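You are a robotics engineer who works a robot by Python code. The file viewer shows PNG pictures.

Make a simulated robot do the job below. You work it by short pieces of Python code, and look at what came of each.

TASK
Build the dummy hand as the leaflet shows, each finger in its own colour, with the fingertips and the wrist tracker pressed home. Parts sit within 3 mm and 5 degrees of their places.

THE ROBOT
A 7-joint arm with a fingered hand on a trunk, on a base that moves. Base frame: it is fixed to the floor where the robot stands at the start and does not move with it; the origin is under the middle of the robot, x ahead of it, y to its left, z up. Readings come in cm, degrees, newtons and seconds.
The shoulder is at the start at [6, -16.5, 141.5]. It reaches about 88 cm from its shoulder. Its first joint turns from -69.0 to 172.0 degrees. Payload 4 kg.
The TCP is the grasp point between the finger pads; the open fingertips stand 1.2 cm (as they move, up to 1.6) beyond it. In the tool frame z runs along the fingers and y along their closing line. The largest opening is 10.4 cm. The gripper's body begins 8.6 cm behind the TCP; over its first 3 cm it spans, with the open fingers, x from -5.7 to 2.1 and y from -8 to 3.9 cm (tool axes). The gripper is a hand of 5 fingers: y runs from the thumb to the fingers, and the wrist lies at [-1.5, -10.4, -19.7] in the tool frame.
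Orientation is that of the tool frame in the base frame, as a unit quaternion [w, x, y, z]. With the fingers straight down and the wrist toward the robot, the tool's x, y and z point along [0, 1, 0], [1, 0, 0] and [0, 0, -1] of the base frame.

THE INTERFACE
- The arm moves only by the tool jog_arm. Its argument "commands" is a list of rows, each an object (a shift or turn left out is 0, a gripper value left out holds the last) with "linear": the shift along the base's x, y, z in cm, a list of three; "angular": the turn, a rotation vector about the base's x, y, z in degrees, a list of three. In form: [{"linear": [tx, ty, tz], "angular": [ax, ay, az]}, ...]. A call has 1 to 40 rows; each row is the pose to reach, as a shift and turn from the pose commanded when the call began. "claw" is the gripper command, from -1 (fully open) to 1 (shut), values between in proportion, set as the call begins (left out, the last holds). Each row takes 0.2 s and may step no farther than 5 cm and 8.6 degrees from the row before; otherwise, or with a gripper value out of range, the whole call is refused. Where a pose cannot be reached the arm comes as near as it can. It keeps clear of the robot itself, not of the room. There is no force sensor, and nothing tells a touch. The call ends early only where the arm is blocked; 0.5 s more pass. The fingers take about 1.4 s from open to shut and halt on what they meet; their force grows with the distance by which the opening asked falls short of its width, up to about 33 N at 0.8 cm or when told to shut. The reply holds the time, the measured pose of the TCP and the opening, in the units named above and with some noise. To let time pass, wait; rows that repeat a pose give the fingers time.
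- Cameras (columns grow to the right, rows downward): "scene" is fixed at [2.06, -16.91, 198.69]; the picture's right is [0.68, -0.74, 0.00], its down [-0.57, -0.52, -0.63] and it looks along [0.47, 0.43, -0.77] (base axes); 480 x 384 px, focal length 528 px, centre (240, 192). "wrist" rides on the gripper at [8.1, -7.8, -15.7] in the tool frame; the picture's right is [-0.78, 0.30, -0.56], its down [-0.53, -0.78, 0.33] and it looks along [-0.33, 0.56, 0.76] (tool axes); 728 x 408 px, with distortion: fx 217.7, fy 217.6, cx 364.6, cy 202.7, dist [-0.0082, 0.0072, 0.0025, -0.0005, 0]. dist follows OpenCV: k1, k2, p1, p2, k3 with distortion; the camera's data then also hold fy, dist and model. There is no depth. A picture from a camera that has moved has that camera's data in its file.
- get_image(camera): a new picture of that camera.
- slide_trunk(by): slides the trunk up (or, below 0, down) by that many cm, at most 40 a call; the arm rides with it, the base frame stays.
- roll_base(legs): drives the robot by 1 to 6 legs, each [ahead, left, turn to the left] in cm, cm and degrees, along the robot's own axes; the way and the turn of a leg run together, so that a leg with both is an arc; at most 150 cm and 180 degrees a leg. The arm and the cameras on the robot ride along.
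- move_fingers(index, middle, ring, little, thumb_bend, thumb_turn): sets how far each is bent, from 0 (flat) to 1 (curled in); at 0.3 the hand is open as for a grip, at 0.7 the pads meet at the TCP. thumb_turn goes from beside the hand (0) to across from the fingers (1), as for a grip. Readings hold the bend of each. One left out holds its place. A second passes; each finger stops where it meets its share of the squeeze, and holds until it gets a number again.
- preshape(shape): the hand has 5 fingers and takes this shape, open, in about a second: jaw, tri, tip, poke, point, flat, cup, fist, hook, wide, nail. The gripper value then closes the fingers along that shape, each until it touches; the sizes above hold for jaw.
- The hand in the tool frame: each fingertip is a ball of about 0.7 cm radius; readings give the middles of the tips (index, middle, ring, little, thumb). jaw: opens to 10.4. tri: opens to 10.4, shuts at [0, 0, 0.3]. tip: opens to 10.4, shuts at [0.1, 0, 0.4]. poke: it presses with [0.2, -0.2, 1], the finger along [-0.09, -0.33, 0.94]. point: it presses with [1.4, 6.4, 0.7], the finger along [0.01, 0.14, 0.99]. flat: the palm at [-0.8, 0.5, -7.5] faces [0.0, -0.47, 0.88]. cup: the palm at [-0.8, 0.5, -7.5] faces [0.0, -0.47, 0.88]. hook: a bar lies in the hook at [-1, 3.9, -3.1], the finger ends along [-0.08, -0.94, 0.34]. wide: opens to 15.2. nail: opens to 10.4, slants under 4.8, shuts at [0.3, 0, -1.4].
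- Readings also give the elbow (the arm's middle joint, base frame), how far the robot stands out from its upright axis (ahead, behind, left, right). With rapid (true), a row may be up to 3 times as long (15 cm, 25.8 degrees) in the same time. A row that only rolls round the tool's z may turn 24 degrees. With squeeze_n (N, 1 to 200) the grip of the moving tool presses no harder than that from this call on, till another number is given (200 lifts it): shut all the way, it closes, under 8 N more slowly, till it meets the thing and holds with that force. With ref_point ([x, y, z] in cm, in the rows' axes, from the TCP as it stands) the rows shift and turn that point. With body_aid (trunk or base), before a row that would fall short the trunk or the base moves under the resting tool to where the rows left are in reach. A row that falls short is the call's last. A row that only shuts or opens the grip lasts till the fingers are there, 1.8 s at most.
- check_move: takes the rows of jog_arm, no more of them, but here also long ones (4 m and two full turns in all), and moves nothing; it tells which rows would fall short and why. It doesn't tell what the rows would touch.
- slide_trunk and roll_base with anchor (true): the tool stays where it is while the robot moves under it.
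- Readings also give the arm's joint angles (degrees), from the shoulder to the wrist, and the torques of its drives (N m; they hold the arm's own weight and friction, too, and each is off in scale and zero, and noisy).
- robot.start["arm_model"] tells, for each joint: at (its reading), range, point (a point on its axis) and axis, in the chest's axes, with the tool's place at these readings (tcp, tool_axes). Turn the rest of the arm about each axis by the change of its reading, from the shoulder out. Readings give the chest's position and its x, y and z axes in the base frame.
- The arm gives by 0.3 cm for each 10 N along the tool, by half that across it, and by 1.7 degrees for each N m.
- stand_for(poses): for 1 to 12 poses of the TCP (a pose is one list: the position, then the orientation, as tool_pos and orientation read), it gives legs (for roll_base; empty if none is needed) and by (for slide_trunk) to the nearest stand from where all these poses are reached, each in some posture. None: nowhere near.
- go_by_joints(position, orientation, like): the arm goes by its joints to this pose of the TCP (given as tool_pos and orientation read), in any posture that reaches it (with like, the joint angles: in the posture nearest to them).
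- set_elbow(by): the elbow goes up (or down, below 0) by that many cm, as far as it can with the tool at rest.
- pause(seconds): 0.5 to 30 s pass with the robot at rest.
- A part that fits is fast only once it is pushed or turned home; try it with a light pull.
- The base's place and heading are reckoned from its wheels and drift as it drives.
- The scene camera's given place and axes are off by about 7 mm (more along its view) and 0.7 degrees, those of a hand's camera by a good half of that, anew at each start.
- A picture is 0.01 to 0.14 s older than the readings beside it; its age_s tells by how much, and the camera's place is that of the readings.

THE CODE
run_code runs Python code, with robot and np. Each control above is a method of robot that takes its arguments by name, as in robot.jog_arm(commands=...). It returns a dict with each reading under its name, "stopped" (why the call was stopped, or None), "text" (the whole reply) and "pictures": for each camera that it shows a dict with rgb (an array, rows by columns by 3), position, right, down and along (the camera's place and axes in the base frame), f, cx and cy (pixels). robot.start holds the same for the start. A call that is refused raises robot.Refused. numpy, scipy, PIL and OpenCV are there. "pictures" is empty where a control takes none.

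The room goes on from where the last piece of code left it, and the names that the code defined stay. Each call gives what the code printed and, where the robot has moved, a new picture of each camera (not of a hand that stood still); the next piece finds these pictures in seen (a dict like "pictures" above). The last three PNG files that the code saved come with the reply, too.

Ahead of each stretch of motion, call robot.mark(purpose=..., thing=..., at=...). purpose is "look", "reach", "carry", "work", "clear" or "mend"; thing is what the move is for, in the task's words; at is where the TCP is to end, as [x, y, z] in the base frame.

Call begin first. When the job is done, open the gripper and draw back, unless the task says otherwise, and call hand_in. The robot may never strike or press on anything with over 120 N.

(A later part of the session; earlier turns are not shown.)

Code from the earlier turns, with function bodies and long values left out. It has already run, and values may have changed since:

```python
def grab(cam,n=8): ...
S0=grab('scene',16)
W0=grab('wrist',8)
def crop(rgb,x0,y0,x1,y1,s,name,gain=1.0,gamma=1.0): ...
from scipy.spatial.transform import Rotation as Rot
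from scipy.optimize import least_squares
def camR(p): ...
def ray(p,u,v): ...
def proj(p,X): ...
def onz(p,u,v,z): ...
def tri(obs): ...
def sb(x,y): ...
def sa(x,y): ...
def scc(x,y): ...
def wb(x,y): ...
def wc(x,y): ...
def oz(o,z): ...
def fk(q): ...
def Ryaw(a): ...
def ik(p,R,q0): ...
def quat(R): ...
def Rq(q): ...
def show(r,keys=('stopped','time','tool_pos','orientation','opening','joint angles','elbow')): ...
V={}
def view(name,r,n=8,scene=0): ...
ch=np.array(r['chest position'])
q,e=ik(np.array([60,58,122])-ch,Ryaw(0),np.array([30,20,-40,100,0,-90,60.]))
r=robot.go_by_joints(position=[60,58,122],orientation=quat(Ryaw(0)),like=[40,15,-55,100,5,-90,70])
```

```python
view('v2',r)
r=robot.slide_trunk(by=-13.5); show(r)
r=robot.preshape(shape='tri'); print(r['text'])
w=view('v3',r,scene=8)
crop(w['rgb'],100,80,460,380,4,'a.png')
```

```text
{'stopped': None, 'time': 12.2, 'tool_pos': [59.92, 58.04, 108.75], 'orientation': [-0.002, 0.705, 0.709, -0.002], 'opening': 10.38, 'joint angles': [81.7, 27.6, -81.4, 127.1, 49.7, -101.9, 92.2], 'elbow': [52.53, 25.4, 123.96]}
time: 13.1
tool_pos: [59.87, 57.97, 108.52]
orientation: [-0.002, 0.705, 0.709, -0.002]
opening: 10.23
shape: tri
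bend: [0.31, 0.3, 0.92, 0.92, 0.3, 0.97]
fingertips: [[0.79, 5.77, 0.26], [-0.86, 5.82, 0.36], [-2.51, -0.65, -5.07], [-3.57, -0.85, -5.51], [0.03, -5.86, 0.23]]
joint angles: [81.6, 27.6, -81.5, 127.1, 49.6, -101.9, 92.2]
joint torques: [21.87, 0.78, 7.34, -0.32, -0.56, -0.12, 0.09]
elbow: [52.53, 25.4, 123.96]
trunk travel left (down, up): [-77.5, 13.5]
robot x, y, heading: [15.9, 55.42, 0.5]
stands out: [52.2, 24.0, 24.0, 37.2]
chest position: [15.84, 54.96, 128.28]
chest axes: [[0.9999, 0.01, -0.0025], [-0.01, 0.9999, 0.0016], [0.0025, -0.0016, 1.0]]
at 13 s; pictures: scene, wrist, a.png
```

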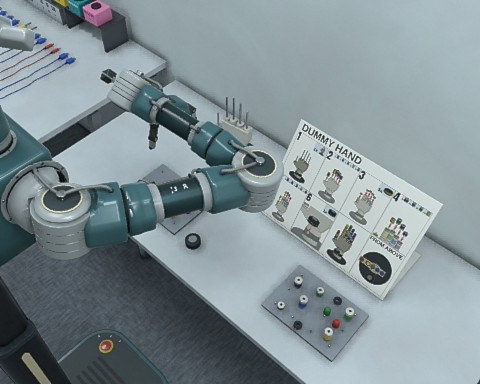

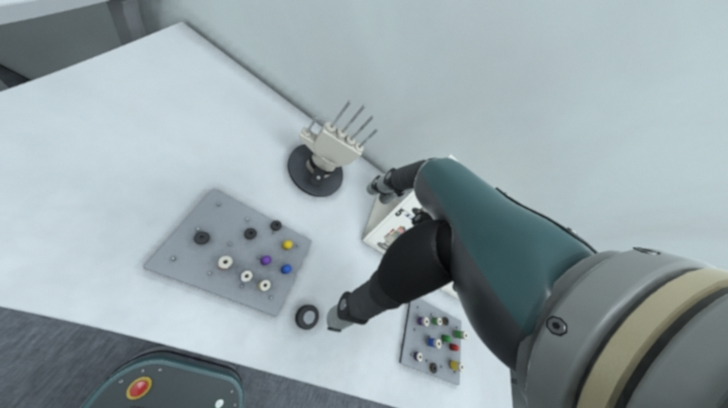

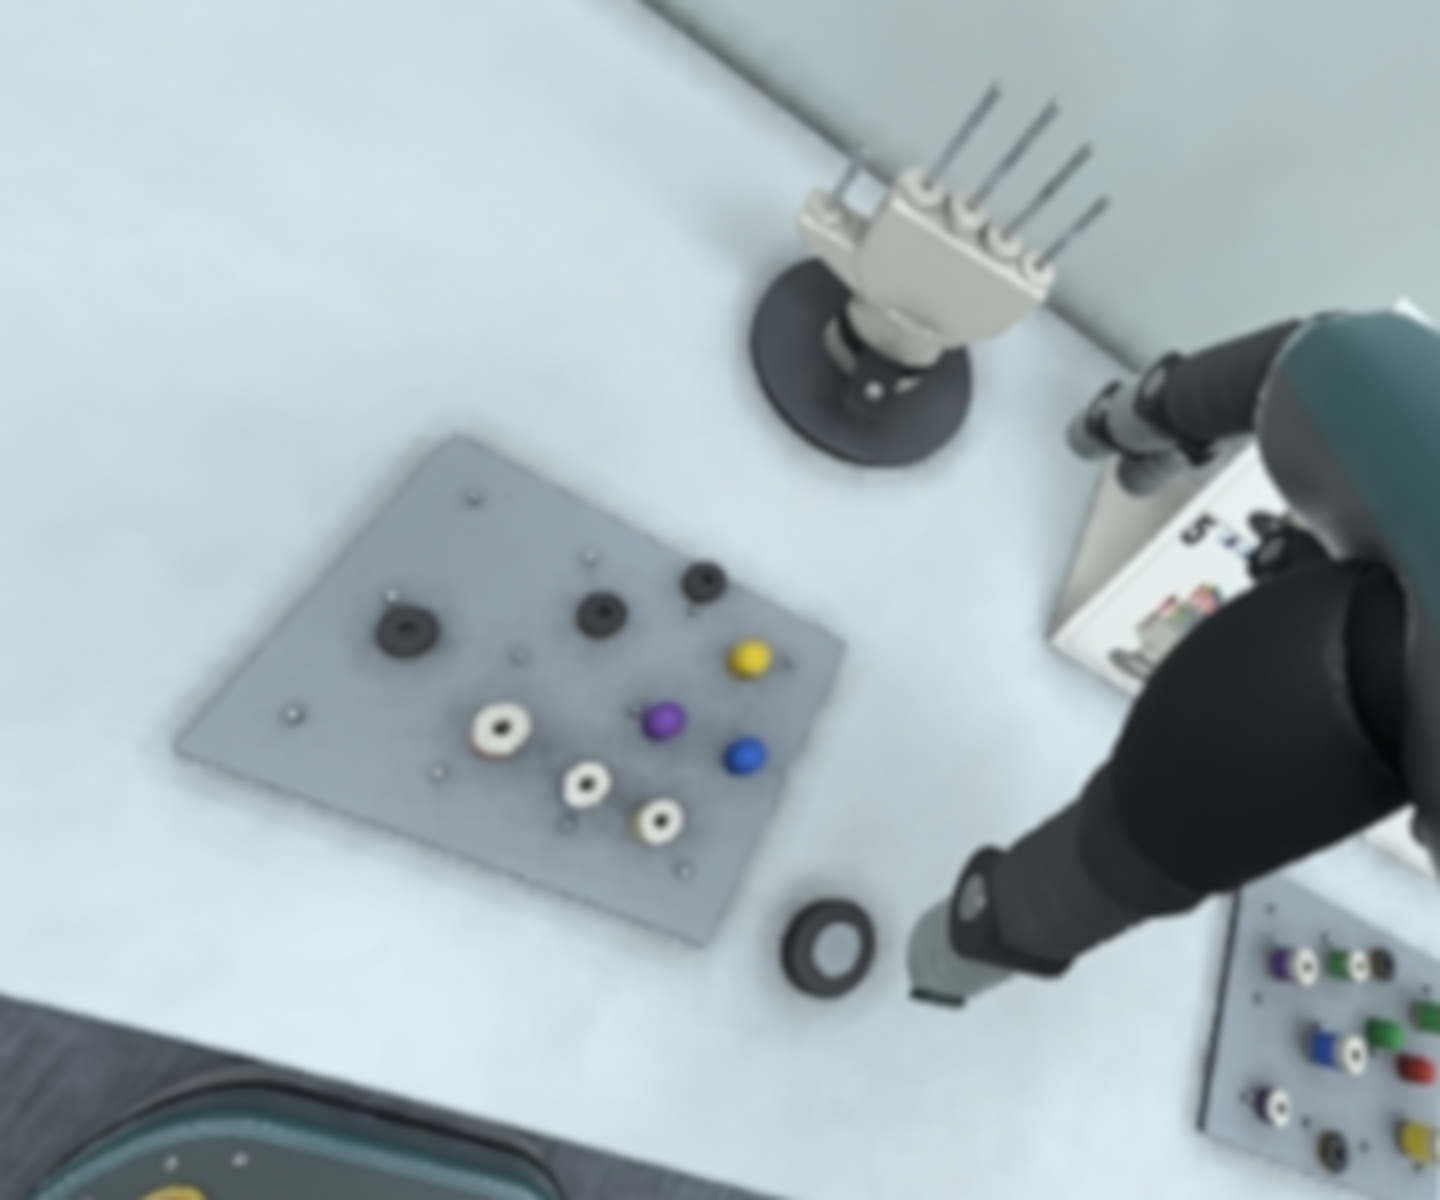

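```python
def c2p(x0,y0,s): return lambda x,y:(x0+(x+.5)/s-.5,y0+(y+.5)/s-.5)
crop(V['v2']['rgb'],150,130,350,340,6,'a.png')
crop(V['v1']['rgb'],320,80,490,250,7,'b.png')
crop(V['v3']['rgb'],275,90,395,205,11,'c.png')
for k,w in V.items():
    Rt=w['R']; print(k, Rt.T@(w['position']-w['tcp']), np.degrees(Rot.from_matrix(Rt.T@camR(w).T).as_rotvec()))
```

```text
v1 [  8.16  -7.86 -15.75] [-38.77  38.52 143.61]
v2 [  8.03  -7.86 -15.73] [-38.69  38.5  143.57]
v3 [  8.22  -7.73 -15.82] [-38.62  38.46 143.77]
at 13 s; pictures: a.png, b.png, c.png
```

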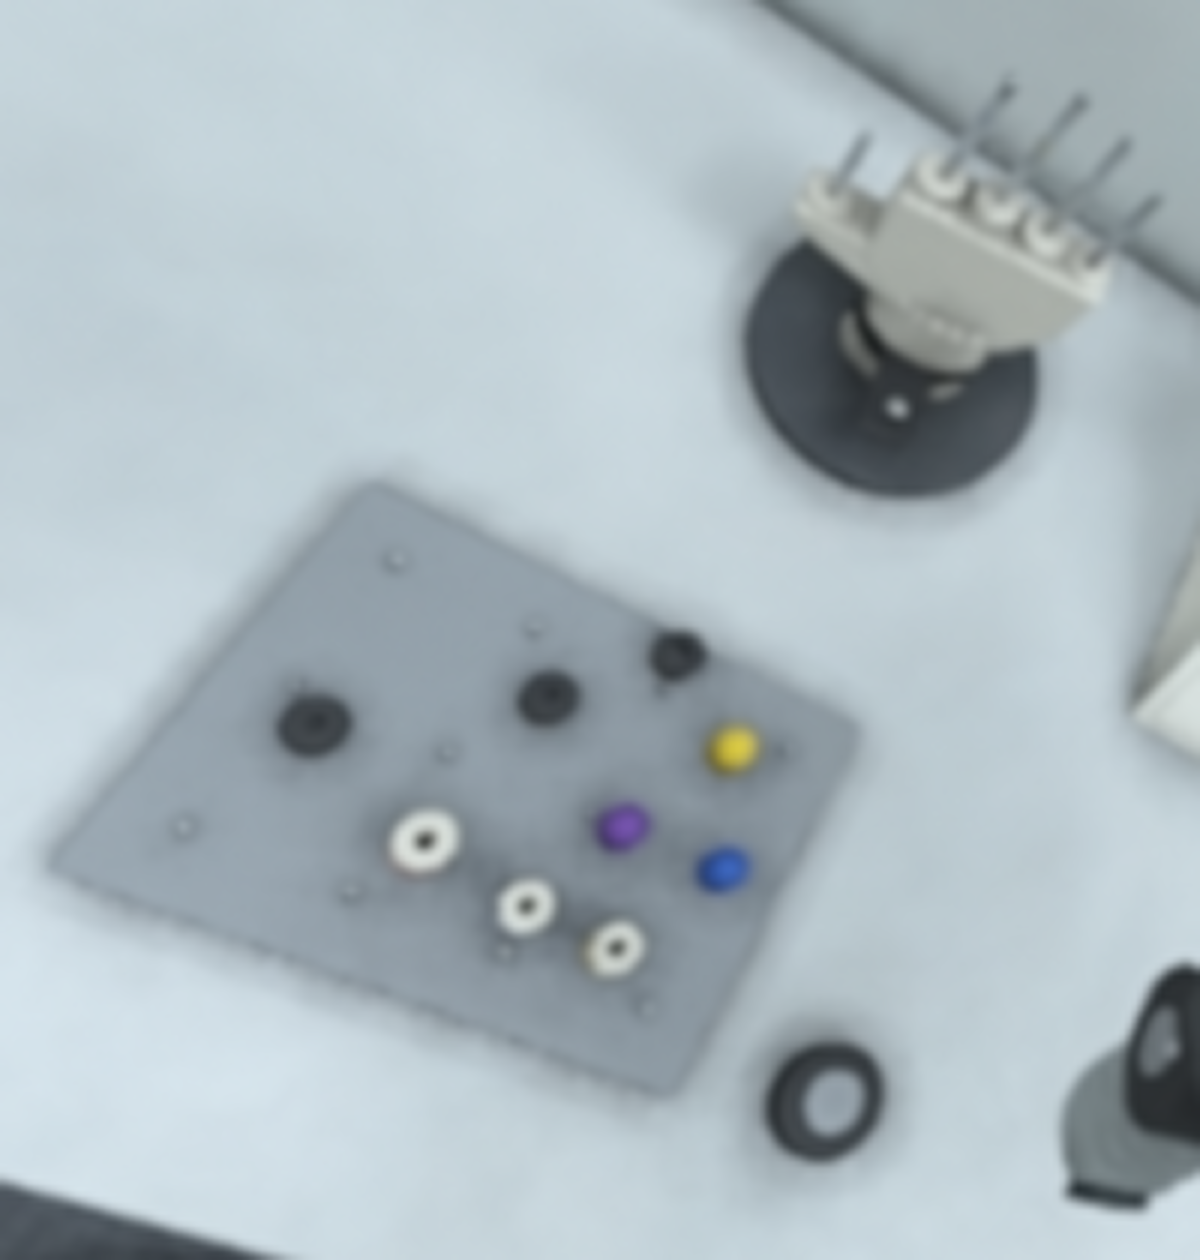

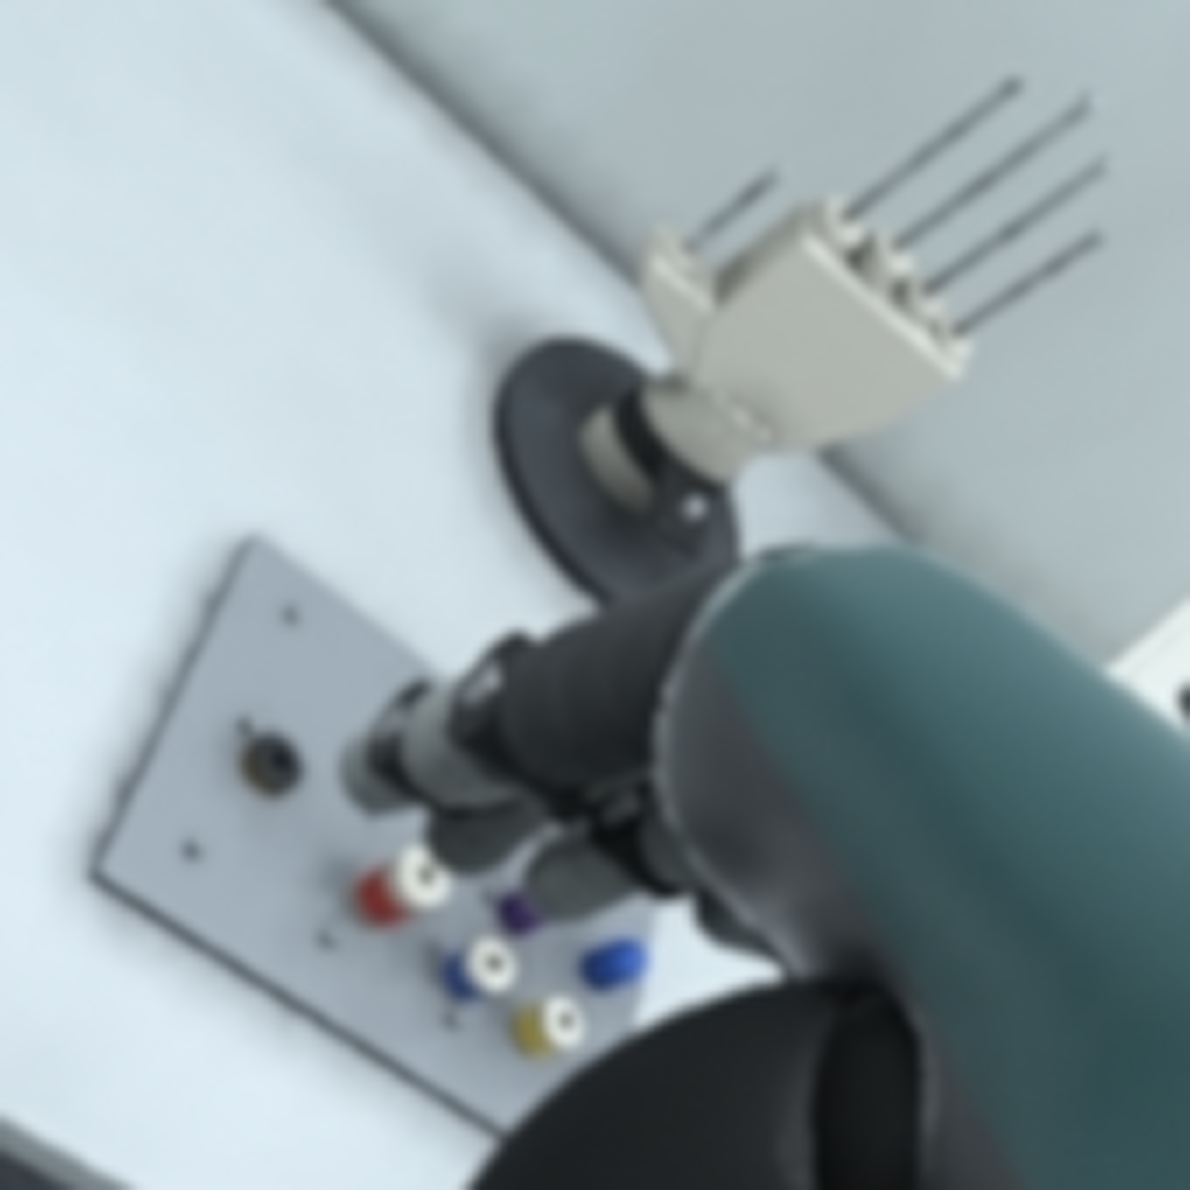

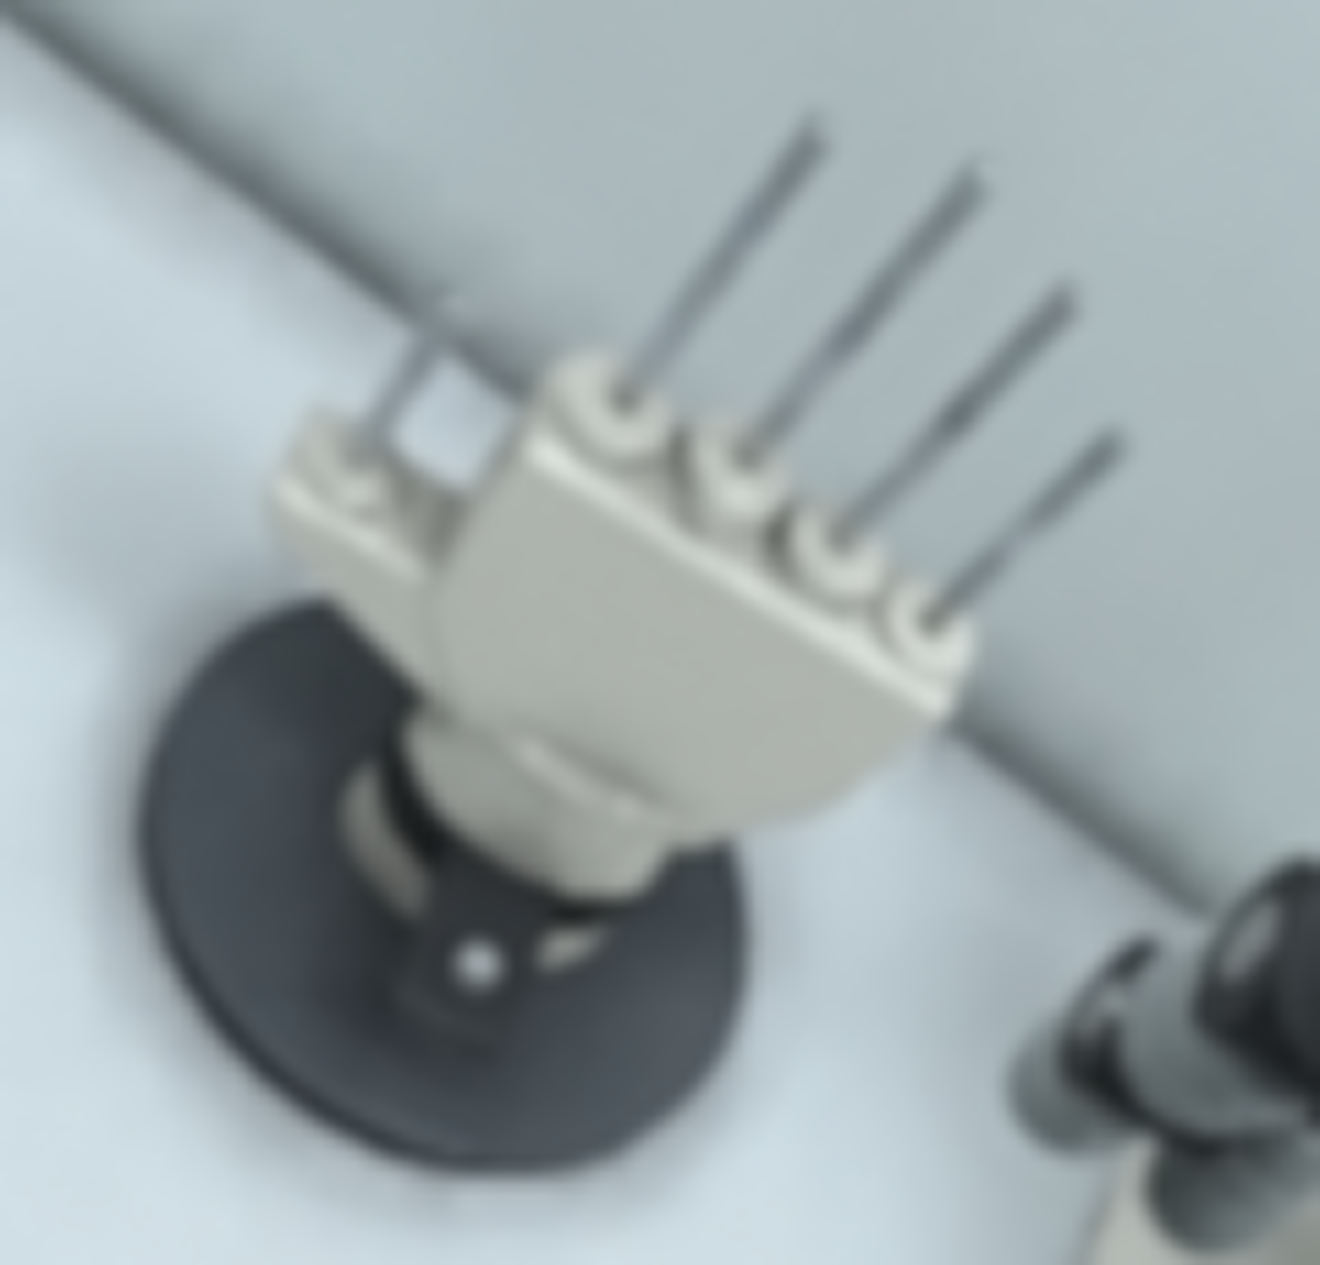

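```python
OBS={}  # view -> name -> (u,v,sigma)
def add(vw,f,d,sg=0.4):
    for k,xy in d.items(): OBS.setdefault(vw,{})[k]=(*f(*xy),sg)
add('v3',c2p(100,80,4),dict(Rp=(501,728),Bm=(586,784),Ym=(660,821),trk=(838,949),d00=(293,714),d01=(438,772),d02=(568,824),d03=(684,870),d11=(520,655),d20=(474,497),d21=(590,557),d22=(693,610),d23=(787,663),oA=(408,628),oB=(603,612),oC=(707,579),Pp=(1305,967),Gm=(1359,966),Bp=(1355,1054),Pm=(1279,1107)))
add('v3',c2p(275,90,11),dict(stud=(477,963),b0=(360,460),b1=(625,398),b2=(745,463),b3=(840,543),b4=(930,622)))
add('v3',c2p(275,90,11),dict(t0=(458,298),t1=(820,120),t2=(980,165),t3=(1074,287),t4=(1122,432)),0.7)
add('v2',c2p(150,130,6),dict(Rp=(425,840),Bm=(527,906),Ym=(616,947),trk=(834,1101),d00=(184,828),d01=(349,891),d02=(505,951),d03=(645,1005),d11=(445,750),d20=(395,560),d21=(534,629),d22=(661,691),d23=(781,750),oA=(317,721),oB=(552,695),oC=(682,653),stud=(897,407),b0=(833,192),b1=(948,172),b2=(1004,195),b3=(1052,228),b4=(1098,260)))
add('v2',c2p(150,130,6),dict(t0=(868,133),t1=(1011,83),t2=(1084,96),t3=(1128,139),t4=(1158,196)),0.7)
add('v1',c2p(320,80,7),dict(Rp=(426,876),Bm=(494,963),Ym=(566,1020),d00=(191,850),d01=(324,938),d02=(450,1020),d20=(290,613),oA=(279,764),stud=(694,506),b0=(686,249),b1=(845,219),b2=(895,248),b3=(925,293),b4=(955,334)))
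add('v1',c2p(320,80,7),dict(t0=(778,173),t1=(1022,80),t2=(1094,97),t3=(1108,160),t4=(1103,235)),0.7)
add('S',c2p(205,90,12),dict(stud=(258,806),b0=(159,425),b1=(263,324),b2=(342,354),b3=(420,404),b4=(501,461)))
add('S',c2p(205,90,12),dict(t0=(156,265),t1=(262,84),t2=(345,88),t3=(428,152),t4=(508,255)),0.6)
add('S',c2p(115,160,10),dict(Rp=(397,333),Bm=(481,443),Ym=(565,520),trk=(778,787),d00=(200,322),d01=(323,413),d02=(457,520),d03=(592,633),d11=(465,313),d20=(475,118),d21=(603,212),d22=(732,310),d23=(862,410),oA=(341,240),oB=(588,270),oC=(758,254)))
add('S',c2p(255,258,9),dict(Pp=(392,196),Gm=(587,288),Bp=(440,367),Pm=(236,418),Gp=(856,477),Yp=(664,660)))
def adj(p,dr,dt):
    q={k:v for k,v in p.items() if k in('f','fy','cx','cy','dist','rgb')}
    Rc=camR(p); R2=Rot.from_rotvec(dr).as_matrix()@Rc
    q['right'],q['down'],q['along']=R2; q['position']=p['position']+Rc.T@dt
    return q
CAL=dict(wr=np.zeros(3),wt=np.zeros(3),sr=np.zeros(3),st=np.zeros(3)); PT={}; VJ={}
def cam(name):
    if name=='S': return adj(S0,CAL['sr'],CAL['st'])
    return adj(V[name],CAL['wr'],CAL['wt'])
def BA(verbose=True,extra=None):
    names=sorted({k for o in OBS.values() for k in o if sum(k in oo for oo in OBS.values())>=2})
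    vs=[v for v in OBS if v!='S']
    for k in names:
        if k not in PT: PT[k]=tri([(cam(v),*OBS[v][k][:2]) for v in OBS if k in OBS[v]])[0]
    x0=np.r_[CAL['wr'],CAL['wt'],CAL['sr'],CAL['st'],np.concatenate([PT[k] for k in names]),np.zeros(6*len(vs))]
    n=len(names); ix={k:i for i,k in enumerate(names)}
    pre={v:([ix[k] for k in o if k in ix],np.array([o[k] for k in o if k in ix])) for v,o in OBS.items()}
    def f(x,det=False):
        X=x[12:12+3*n].reshape(-1,3); J=x[12+3*n:].reshape(-1,6); res=[x[:3]/np.radians(.5),x[3:6]/.4,x[6:9]/np.radians(1.2),x[9:12]/1.5]; D={}
        for v in OBS:
            if v=='S': c=adj(S0,x[6:9],x[9:12])
            else:
                j=J[vs.index(v)]; c=adj(V[v],x[:3]+j[:3],x[3:6]+j[3:]); res+= [j[:3]/np.radians(JR),j[3:]/JT]
            i,o=pre[v]; e=proj(c,X[i])-o[:,:2]; res.append((e/o[:,2:]).ravel()); D[v]=(i,e)
        if extra: res.append(extra(x,dict(zip(names,X))))
        return D if det else np.concatenate(res)
    s=least_squares(f,x0,loss='soft_l1',f_scale=2.,x_scale='jac'); x=s.x
    CAL.update(wr=x[:3],wt=x[3:6],sr=x[6:9],st=x[9:12])
    for k,X in zip(names,x[12:12+3*n].reshape(-1,3)): PT[k]=X
    for v,j in zip(vs,x[12+3*n:].reshape(-1,6)): VJ[v]=j
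    C=np.linalg.pinv(s.jac.T@s.jac); sd=np.sqrt(np.diag(C))
    if verbose:
        print('wr',np.degrees(x[:3]),np.degrees(sd[:3]),'wt',x[3:6],sd[3:6],'sr',np.degrees(x[6:9]),'st',x[9:12])
        for v,(i,e) in f(x,True).items():
            m=np.linalg.norm(e,axis=1); print(v,'rms %.2f'%np.sqrt((m**2).mean()),'worst',names[i[m.argmax()]],'%.2f'%m.max(), (np.r_[np.degrees(VJ[v][:3]),VJ[v][3:]] if v!='S' else ''))
    return {k:sd[12+3*ix[k]:15+3*ix[k]] for k in names}
JR=0.08;JT=0.05
sd=BA()
for k in PT: print(k,PT[k],sd[k])
```

```text
wr [-0.12 -0.05 -0.2 ] [0.34 0.24 0.19] wt [ 0.02  0.01 -0.03] [0.39 0.39 0.39] sr [-0.55 -0.3   0.65] st [0.12 0.05 0.49]
v3 rms 0.23 worst d00 0.40 [ 0.01 -0.    0.01  0.    0.01 -0.  ]
v2 rms 0.41 worst t1 1.12 [-0.02  0.   -0.01 -0.   -0.01  0.  ]
v1 rms 0.33 worst t0 0.89 [ 0.01  0.   -0.01 -0.    0.   -0.  ]
S rms 0.36 worst t0 0.86 
Bm [57.17 62.78 79.66] [0.47 0.48 0.44]
Bp [60.71 14.14 80.7 ] [0.55 0.52 0.52]
Gm [66.16 13.01 79.39] [0.56 0.53 0.53]
Pm [56.54 17.85 78.6 ] [0.55 0.52 0.51]
Pp [64.3  18.72 80.03] [0.55 0.52 0.51]
Rp [57.69 66.94 80.71] [0.47 0.48 0.44]
Ym [57.07 59.17 79.43] [0.48 0.48 0.44]
b0 [85.72 68.44 87.59] [0.48 0.51 0.5 ]
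b1 [86.27 65.15 92.6 ] [0.47 0.49 0.49]
b2 [86.59 62.78 92.96] [0.47 0.49 0.49]
b3 [86.91 60.41 92.54] [0.47 0.49 0.49]
b4 [87.23 58.02 92.09] [0.47 0.5  0.49]
d00 [55.46 73.69 77.59] [0.47 0.49 0.44]
d01 [55.56 68.1  77.66] [0.48 0.49 0.44]
d02 [55.69 62.43 77.58] [0.48 0.49 0.44]
d03 [55.81 56.81 77.36] [0.49 0.49 0.47]
d11 [61.11 68.21 77.56] [0.48 0.5  0.49]
d20 [66.52 73.92 77.52] [0.48 0.5  0.46]
d21 [66.58 68.23 77.53] [0.49 0.51 0.51]
d22 [66.71 62.7  77.34] [0.49 0.5  0.5 ]
d23 [66.66 57.11 77.37] [0.49 0.5  0.49]
oA [60.01 72.38 78.35] [0.47 0.49 0.45]
oB [64.35 66.25 78.35] [0.48 0.5  0.49]
oC [68.14 62.96 78.48] [0.49 0.5  0.5 ]
stud [81.48 61.   81.98] [0.49 0.51 0.49]
t0 [85.85 68.48 92.38] [0.49 0.5  0.52]
t1 [ 86.06  65.21 100.02] [0.48 0.48 0.5 ]
t2 [ 86.52  62.85 101.09] [0.47 0.48 0.49]
t3 [ 86.94  60.48 100.17] [0.47 0.48 0.49]
t4 [87.12 58.08 98.42] [0.48 0.48 0.5 ]
trk [55.21 48.54 78.5 ] [0.49 0.49 0.46]
at 13 s; pictures: none, as the robot has not moved
```

```python
CMD=dict(p=np.array([59.9,58.0,108.55]),R=Ryaw(0))
from scipy.spatial.transform import Slerp
from scipy.interpolate import PchipInterpolator
def rows_for(wps,vmax=4.0,amax=7.0,ease=True,corner=0.0):
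    # wps: list of (p,R); piecewise-straight path with rounded corners, eased
    ps=[CMD['p']]+[np.array(p,float) for p,R in wps]; Rs=[CMD['R']]
    for p,R in wps: Rs.append(Rs[-1] if R is None else R)
    rr=Rot.from_matrix(Rs)
    d=[max(np.linalg.norm(ps[i+1]-ps[i])/vmax,np.degrees((rr[i+1]*rr[i].inv()).magnitude())/amax,1e-4) for i in range(len(ps)-1)]
    s=np.r_[0,np.cumsum(d)]; L=s[-1]
    if ease and L>1.5:
        n=int(np.ceil(L+1.6)); v=np.minimum(1,np.minimum(np.arange(n)+.8,n-np.arange(n)-.35)/2.2); u=np.cumsum(v)/v.sum()*L
    else:
        n=max(1,int(np.ceil(L-1e-6))); u=np.arange(1,n+1)/n*L
    u=np.minimum(u,L); sl=Slerp(s,rr); pa=np.array(ps)
    def pos(t): return np.array([np.interp(t,s,pa[:,k]) for k in range(3)])
    rows=[]
    for t in u:
        c=min(corner,t,L-t); p=np.mean([pos(t+e*c) for e in np.linspace(-1,1,7)],0)
        rows.append(dict(linear=(p-CMD['p']).tolist(),angular=np.degrees((sl(t)*rr[0].inv()).as_rotvec()).tolist()))
    return rows,ps[-1],Rs[-1]
LAST=None
def go(wps,vmax=4.0,amax=7.0,ease=True,corner=0.0,check=False,**kw):
    global LAST
    rows,p,R=rows_for(wps,vmax,amax,ease,corner)
    if check: 
        c=robot.check_move(commands=rows); print(c['text']); return c
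    r=robot.jog_arm(commands=rows,**kw); LAST=r
    if r['stopped']:
        print('STOPPED',r['stopped'],r['text']); CMD['p']=np.array(r['tool_pos']); CMD['R']=Rq(r['orientation']); raise RuntimeError('stopped')
    CMD['p']=p; CMD['R']=R
    e=np.array(r['tool_pos'])-p
    print('t',r['time'],'pos',r['tool_pos'],'err',e,'rot err',np.degrees(Rot.from_matrix(Rq(r['orientation'])@R.T).as_rotvec()),'q',np.round(r['joint angles']),'elb',np.round(r['elbow']))
    return r
go([((62,38,99),Ryaw(0)),((64.3,18.7,88),None)],check=True)
robot.mark(purpose='reach',thing='purple long finger segment',at=[64.3,18.7,79.5])
r=go([((62,38,99),Ryaw(0))],squeeze_n=10); print(r['text']); print(r['pictures'].keys())
w=view('v4',r)
```

```text
every row is in reach
fingertips at the last pose, as now bent (base frame): [[70.2, 19.5, 87.7], [70.3, 17.8, 87.6], [63.7, 16.2, 93.1], [63.5, 15.1, 93.5], [58.5, 18.7, 87.8]]
t 15.1 pos [61.96, 37.96, 98.93] err [-0.04 -0.04 -0.07] rot err [-0.24  0.08  0.  ] q [ 70.  66. -87. 130.  38. -71.  74.] elb [ 37.   9. 123.]
time: 15.1
tool_pos: [61.96, 37.96, 98.93]
orientation: [0.001, 0.707, 0.707, -0.002]
opening: 10.22
shape: tri
bend: [0.31, 0.3, 0.95, 0.96, 0.3, 0.97]
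fingertips: [[0.87, 5.79, 0.26], [-0.86, 5.82, 0.36], [-2.51, -0.79, -5.49], [-3.6, -0.82, -6.26], [0.02, -6.04, 0.18]]
joint angles: [70.0, 65.8, -87.2, 130.4, 38.0, -70.9, 74.0]
joint torques: [15.79, 2.49, 7.13, 0.67, -0.54, 0.0, 0.09]
elbow: [36.67, 8.76, 122.84]
joints allow a turn about the tool's z of: [100.0, -230.0]
trunk travel left (down, up): [-77.5, 13.5]
robot x, y, heading: [15.9, 55.42, 0.5]
stands out: [54.1, 24.0, 24.0, 53.6]
chest position: [15.67, 54.84, 128.09]
chest axes: [[0.9999, 0.01, -0.0018], [-0.01, 0.9999, 0.0032], [0.0019, -0.0031, 1.0]]
dict_keys([])
at 15 s; pictures: scene, wrist
```

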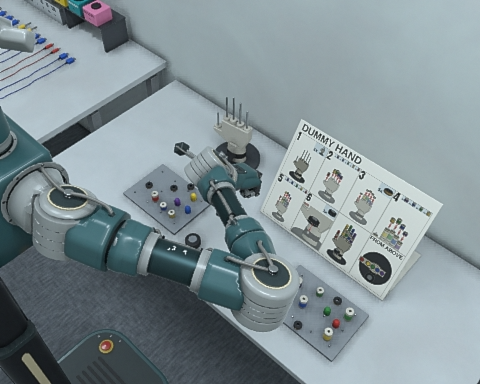

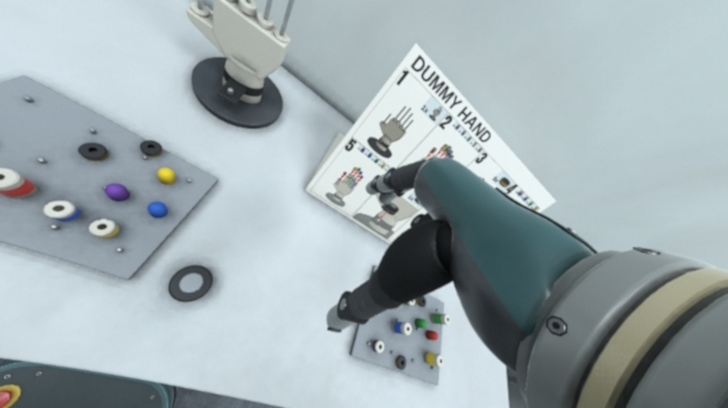

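```python
r=robot.move_fingers(index=0.55,middle=0.55,thumb_bend=0.55,ring=0.2,little=0.2); print(r['text'])
r=go([((64.3,18.7,87),Ryaw(0))]); print(r['fingertips'],r['bend'],r['opening'])
w=view('v5',r,scene=4)
crop(w['rgb'],270,150,450,370,6,'a.png')
crop(w['rgb'],100,0,380,200,5,'b.png')
```

```text
time: 16.4
tool_pos: [61.95, 37.99, 98.97]
orientation: [0.001, 0.707, 0.707, -0.002]
opening: 6.52
shape: fingers
bend: [0.44, 0.48, 0.88, 0.9, 0.37, 0.97]
fingertips: [[0.56, 3.91, 0.64], [-1.14, 3.63, 0.4], [-2.64, -0.66, -4.24], [-3.74, -0.65, -5.16], [0.3, -4.15, 0.51]]
joint angles: [70.1, 65.8, -87.2, 130.4, 38.0, -71.0, 74.1]
joint torques: [15.71, 2.38, 7.12, 0.8, -0.51, 0.09, 0.06]
elbow: [36.67, 8.76, 122.84]
trunk travel left (down, up): [-77.5, 13.5]
robot x, y, heading: [15.9, 55.42, 0.5]
stands out: [53.3, 24.0, 24.0, 53.6]
chest position: [15.68, 54.86, 128.09]
chest axes: [[0.9999, 0.01, -0.0019], [-0.0099, 0.9999, 0.003], [0.0019, -0.003, 1.0]]
t 19.2 pos [64.45, 18.72, 86.96] err [ 0.15  0.02 -0.04] rot err [0.16 0.   0.16] q [ 57.  79. -91. 104.  40. -31.  55.] elb [ 29.   6. 124.]
[[0.56, 3.91, 0.64], [-1.08, 2.74, 0.36], [-2.7, 2.31, -1.58], [-4.27, 1.44, -2.8], [0.46, -2.77, 0.3]] [0.44, 0.55, 0.67, 0.72, 0.55, 0.98] 5.11
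at 19 s; pictures: scene, wrist, a.png, b.png
```

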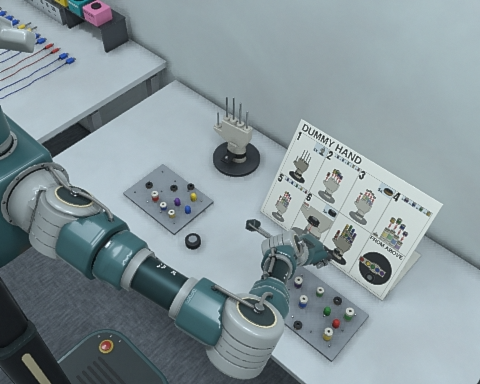

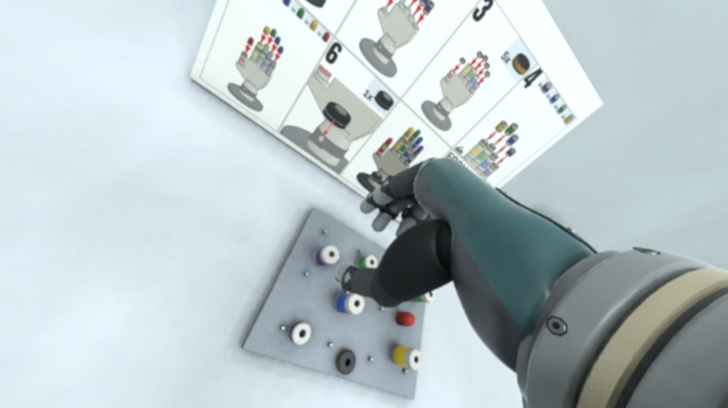

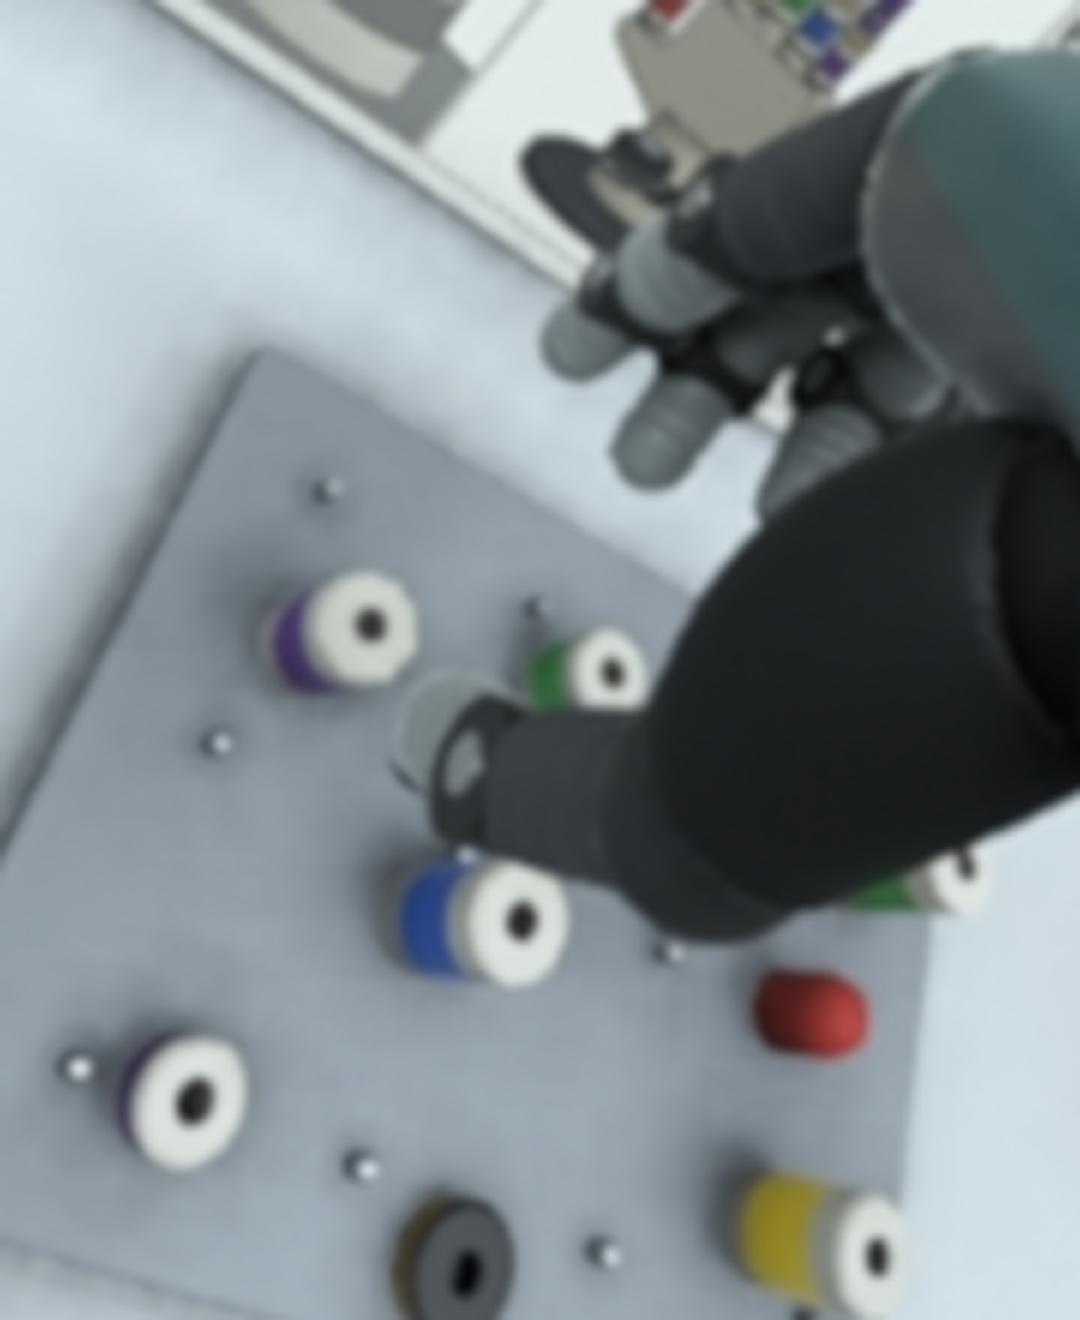

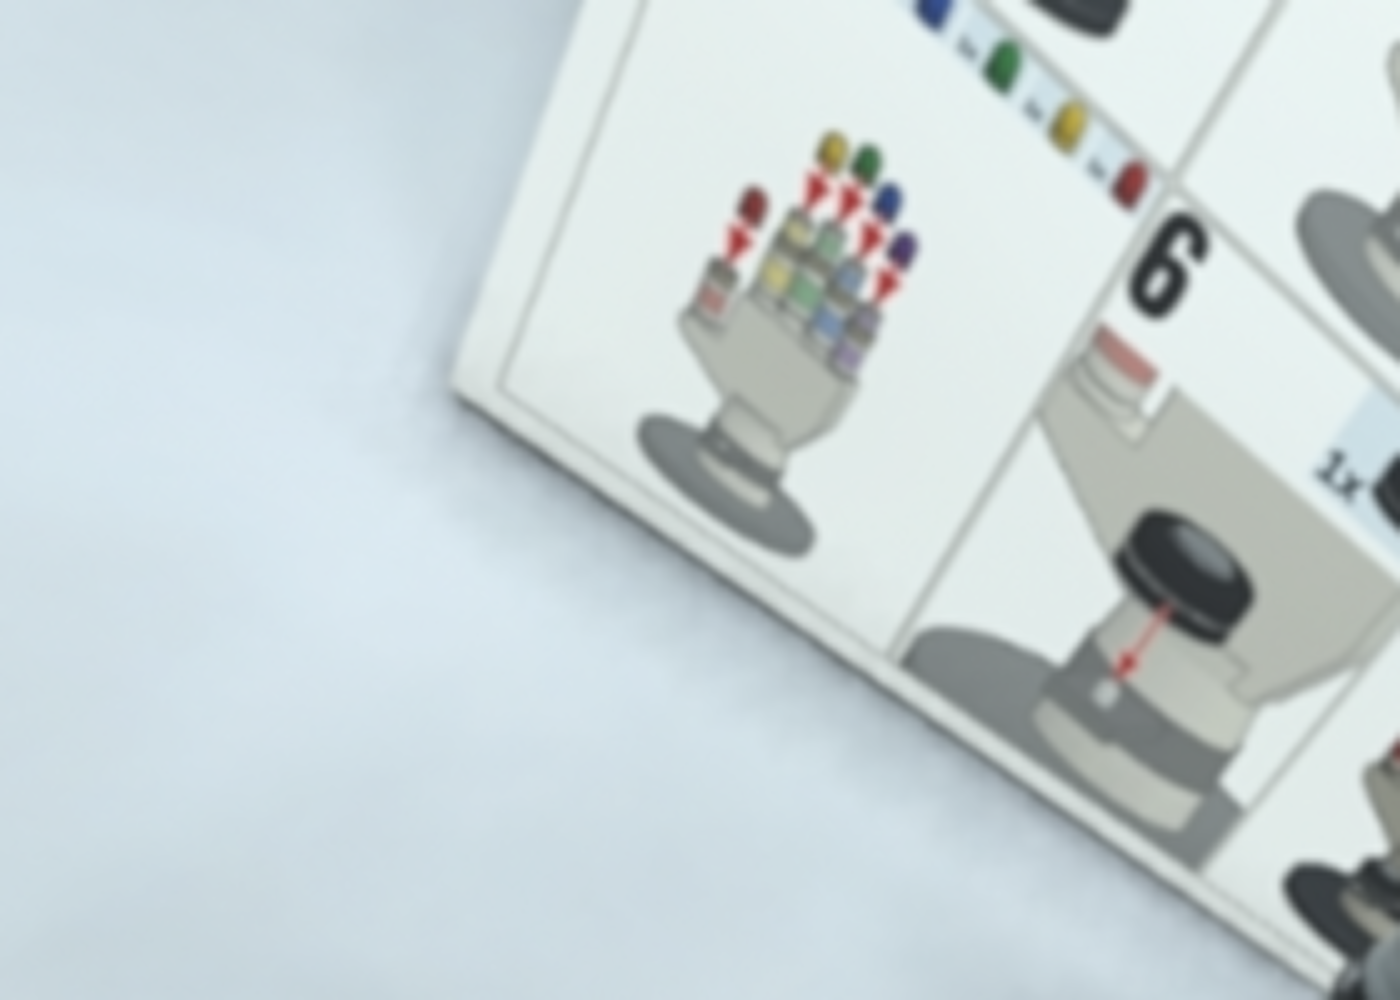

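```python
Rct=np.array([Rot.from_matrix(V[k]['R'].T@camR(V[k]).T).as_rotvec() for k in V]); print(np.degrees(Rct))
tct=np.array([V[k]['R'].T@(V[k]['position']-V[k]['tcp']) for k in V]); print(tct)
RCT=Rot.from_rotvec(Rct.mean(0)).as_matrix(); TCT=tct.mean(0)
TC={k:V['v5'][k] for k in('f','fy','cx','cy','dist')}; TC['position']=TCT; TC['right'],TC['down'],TC['along']=RCT.T
def onx(p,u,v,x):
    o,d=ray(p,u,v); return o+d*(x-o[0])/d[0]
f=c2p(270,150,6)
print('PIP',onx(TC,*f(697,200),1.6),'DIP',onx(TC,*f(600,272),1.35),'tip',onx(TC,*f(578,345),0.56),'mid tip',onx(TC,*f(650,455),-1.08),'thumb',onx(TC,*f(445,725),0.46))
print((proj(TC,V['v5']['read']['fingertips'])-[270,150]+.5)*6)
crop(V['v4']['rgb'],350,145,460,240,12,'a.png',gamma=0.6)
crop(V['v5']['rgb'],350,0,610,180,5,'b.png')
crop(V['v4']['rgb'],0,0,320,310,4,'c.png')
```

```text
[[-38.77  38.52 143.61]
 [-38.69  38.5  143.57]
 [-38.62  38.46 143.77]
 [-38.63  38.37 143.76]
 [-38.67  38.58 143.78]]
[[  8.16  -7.86 -15.75]
 [  8.03  -7.86 -15.73]
 [  8.22  -7.73 -15.82]
 [  8.18  -7.76 -15.59]
 [  8.25  -7.89 -15.74]]
PIP [ 1.6   4.06 -3.46] DIP [ 1.35  4.23 -0.69] tip [0.56 3.93 0.86] mid tip [-1.08  2.57  0.34] thumb [ 0.46 -2.66  0.85]
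[[585.56 342.25]
 [652.61 446.82]
 [801.59 490.46]
 [924.19 574.11]
 [462.4  729.35]]
at 19 s; pictures: a.png, b.png, c.png
```

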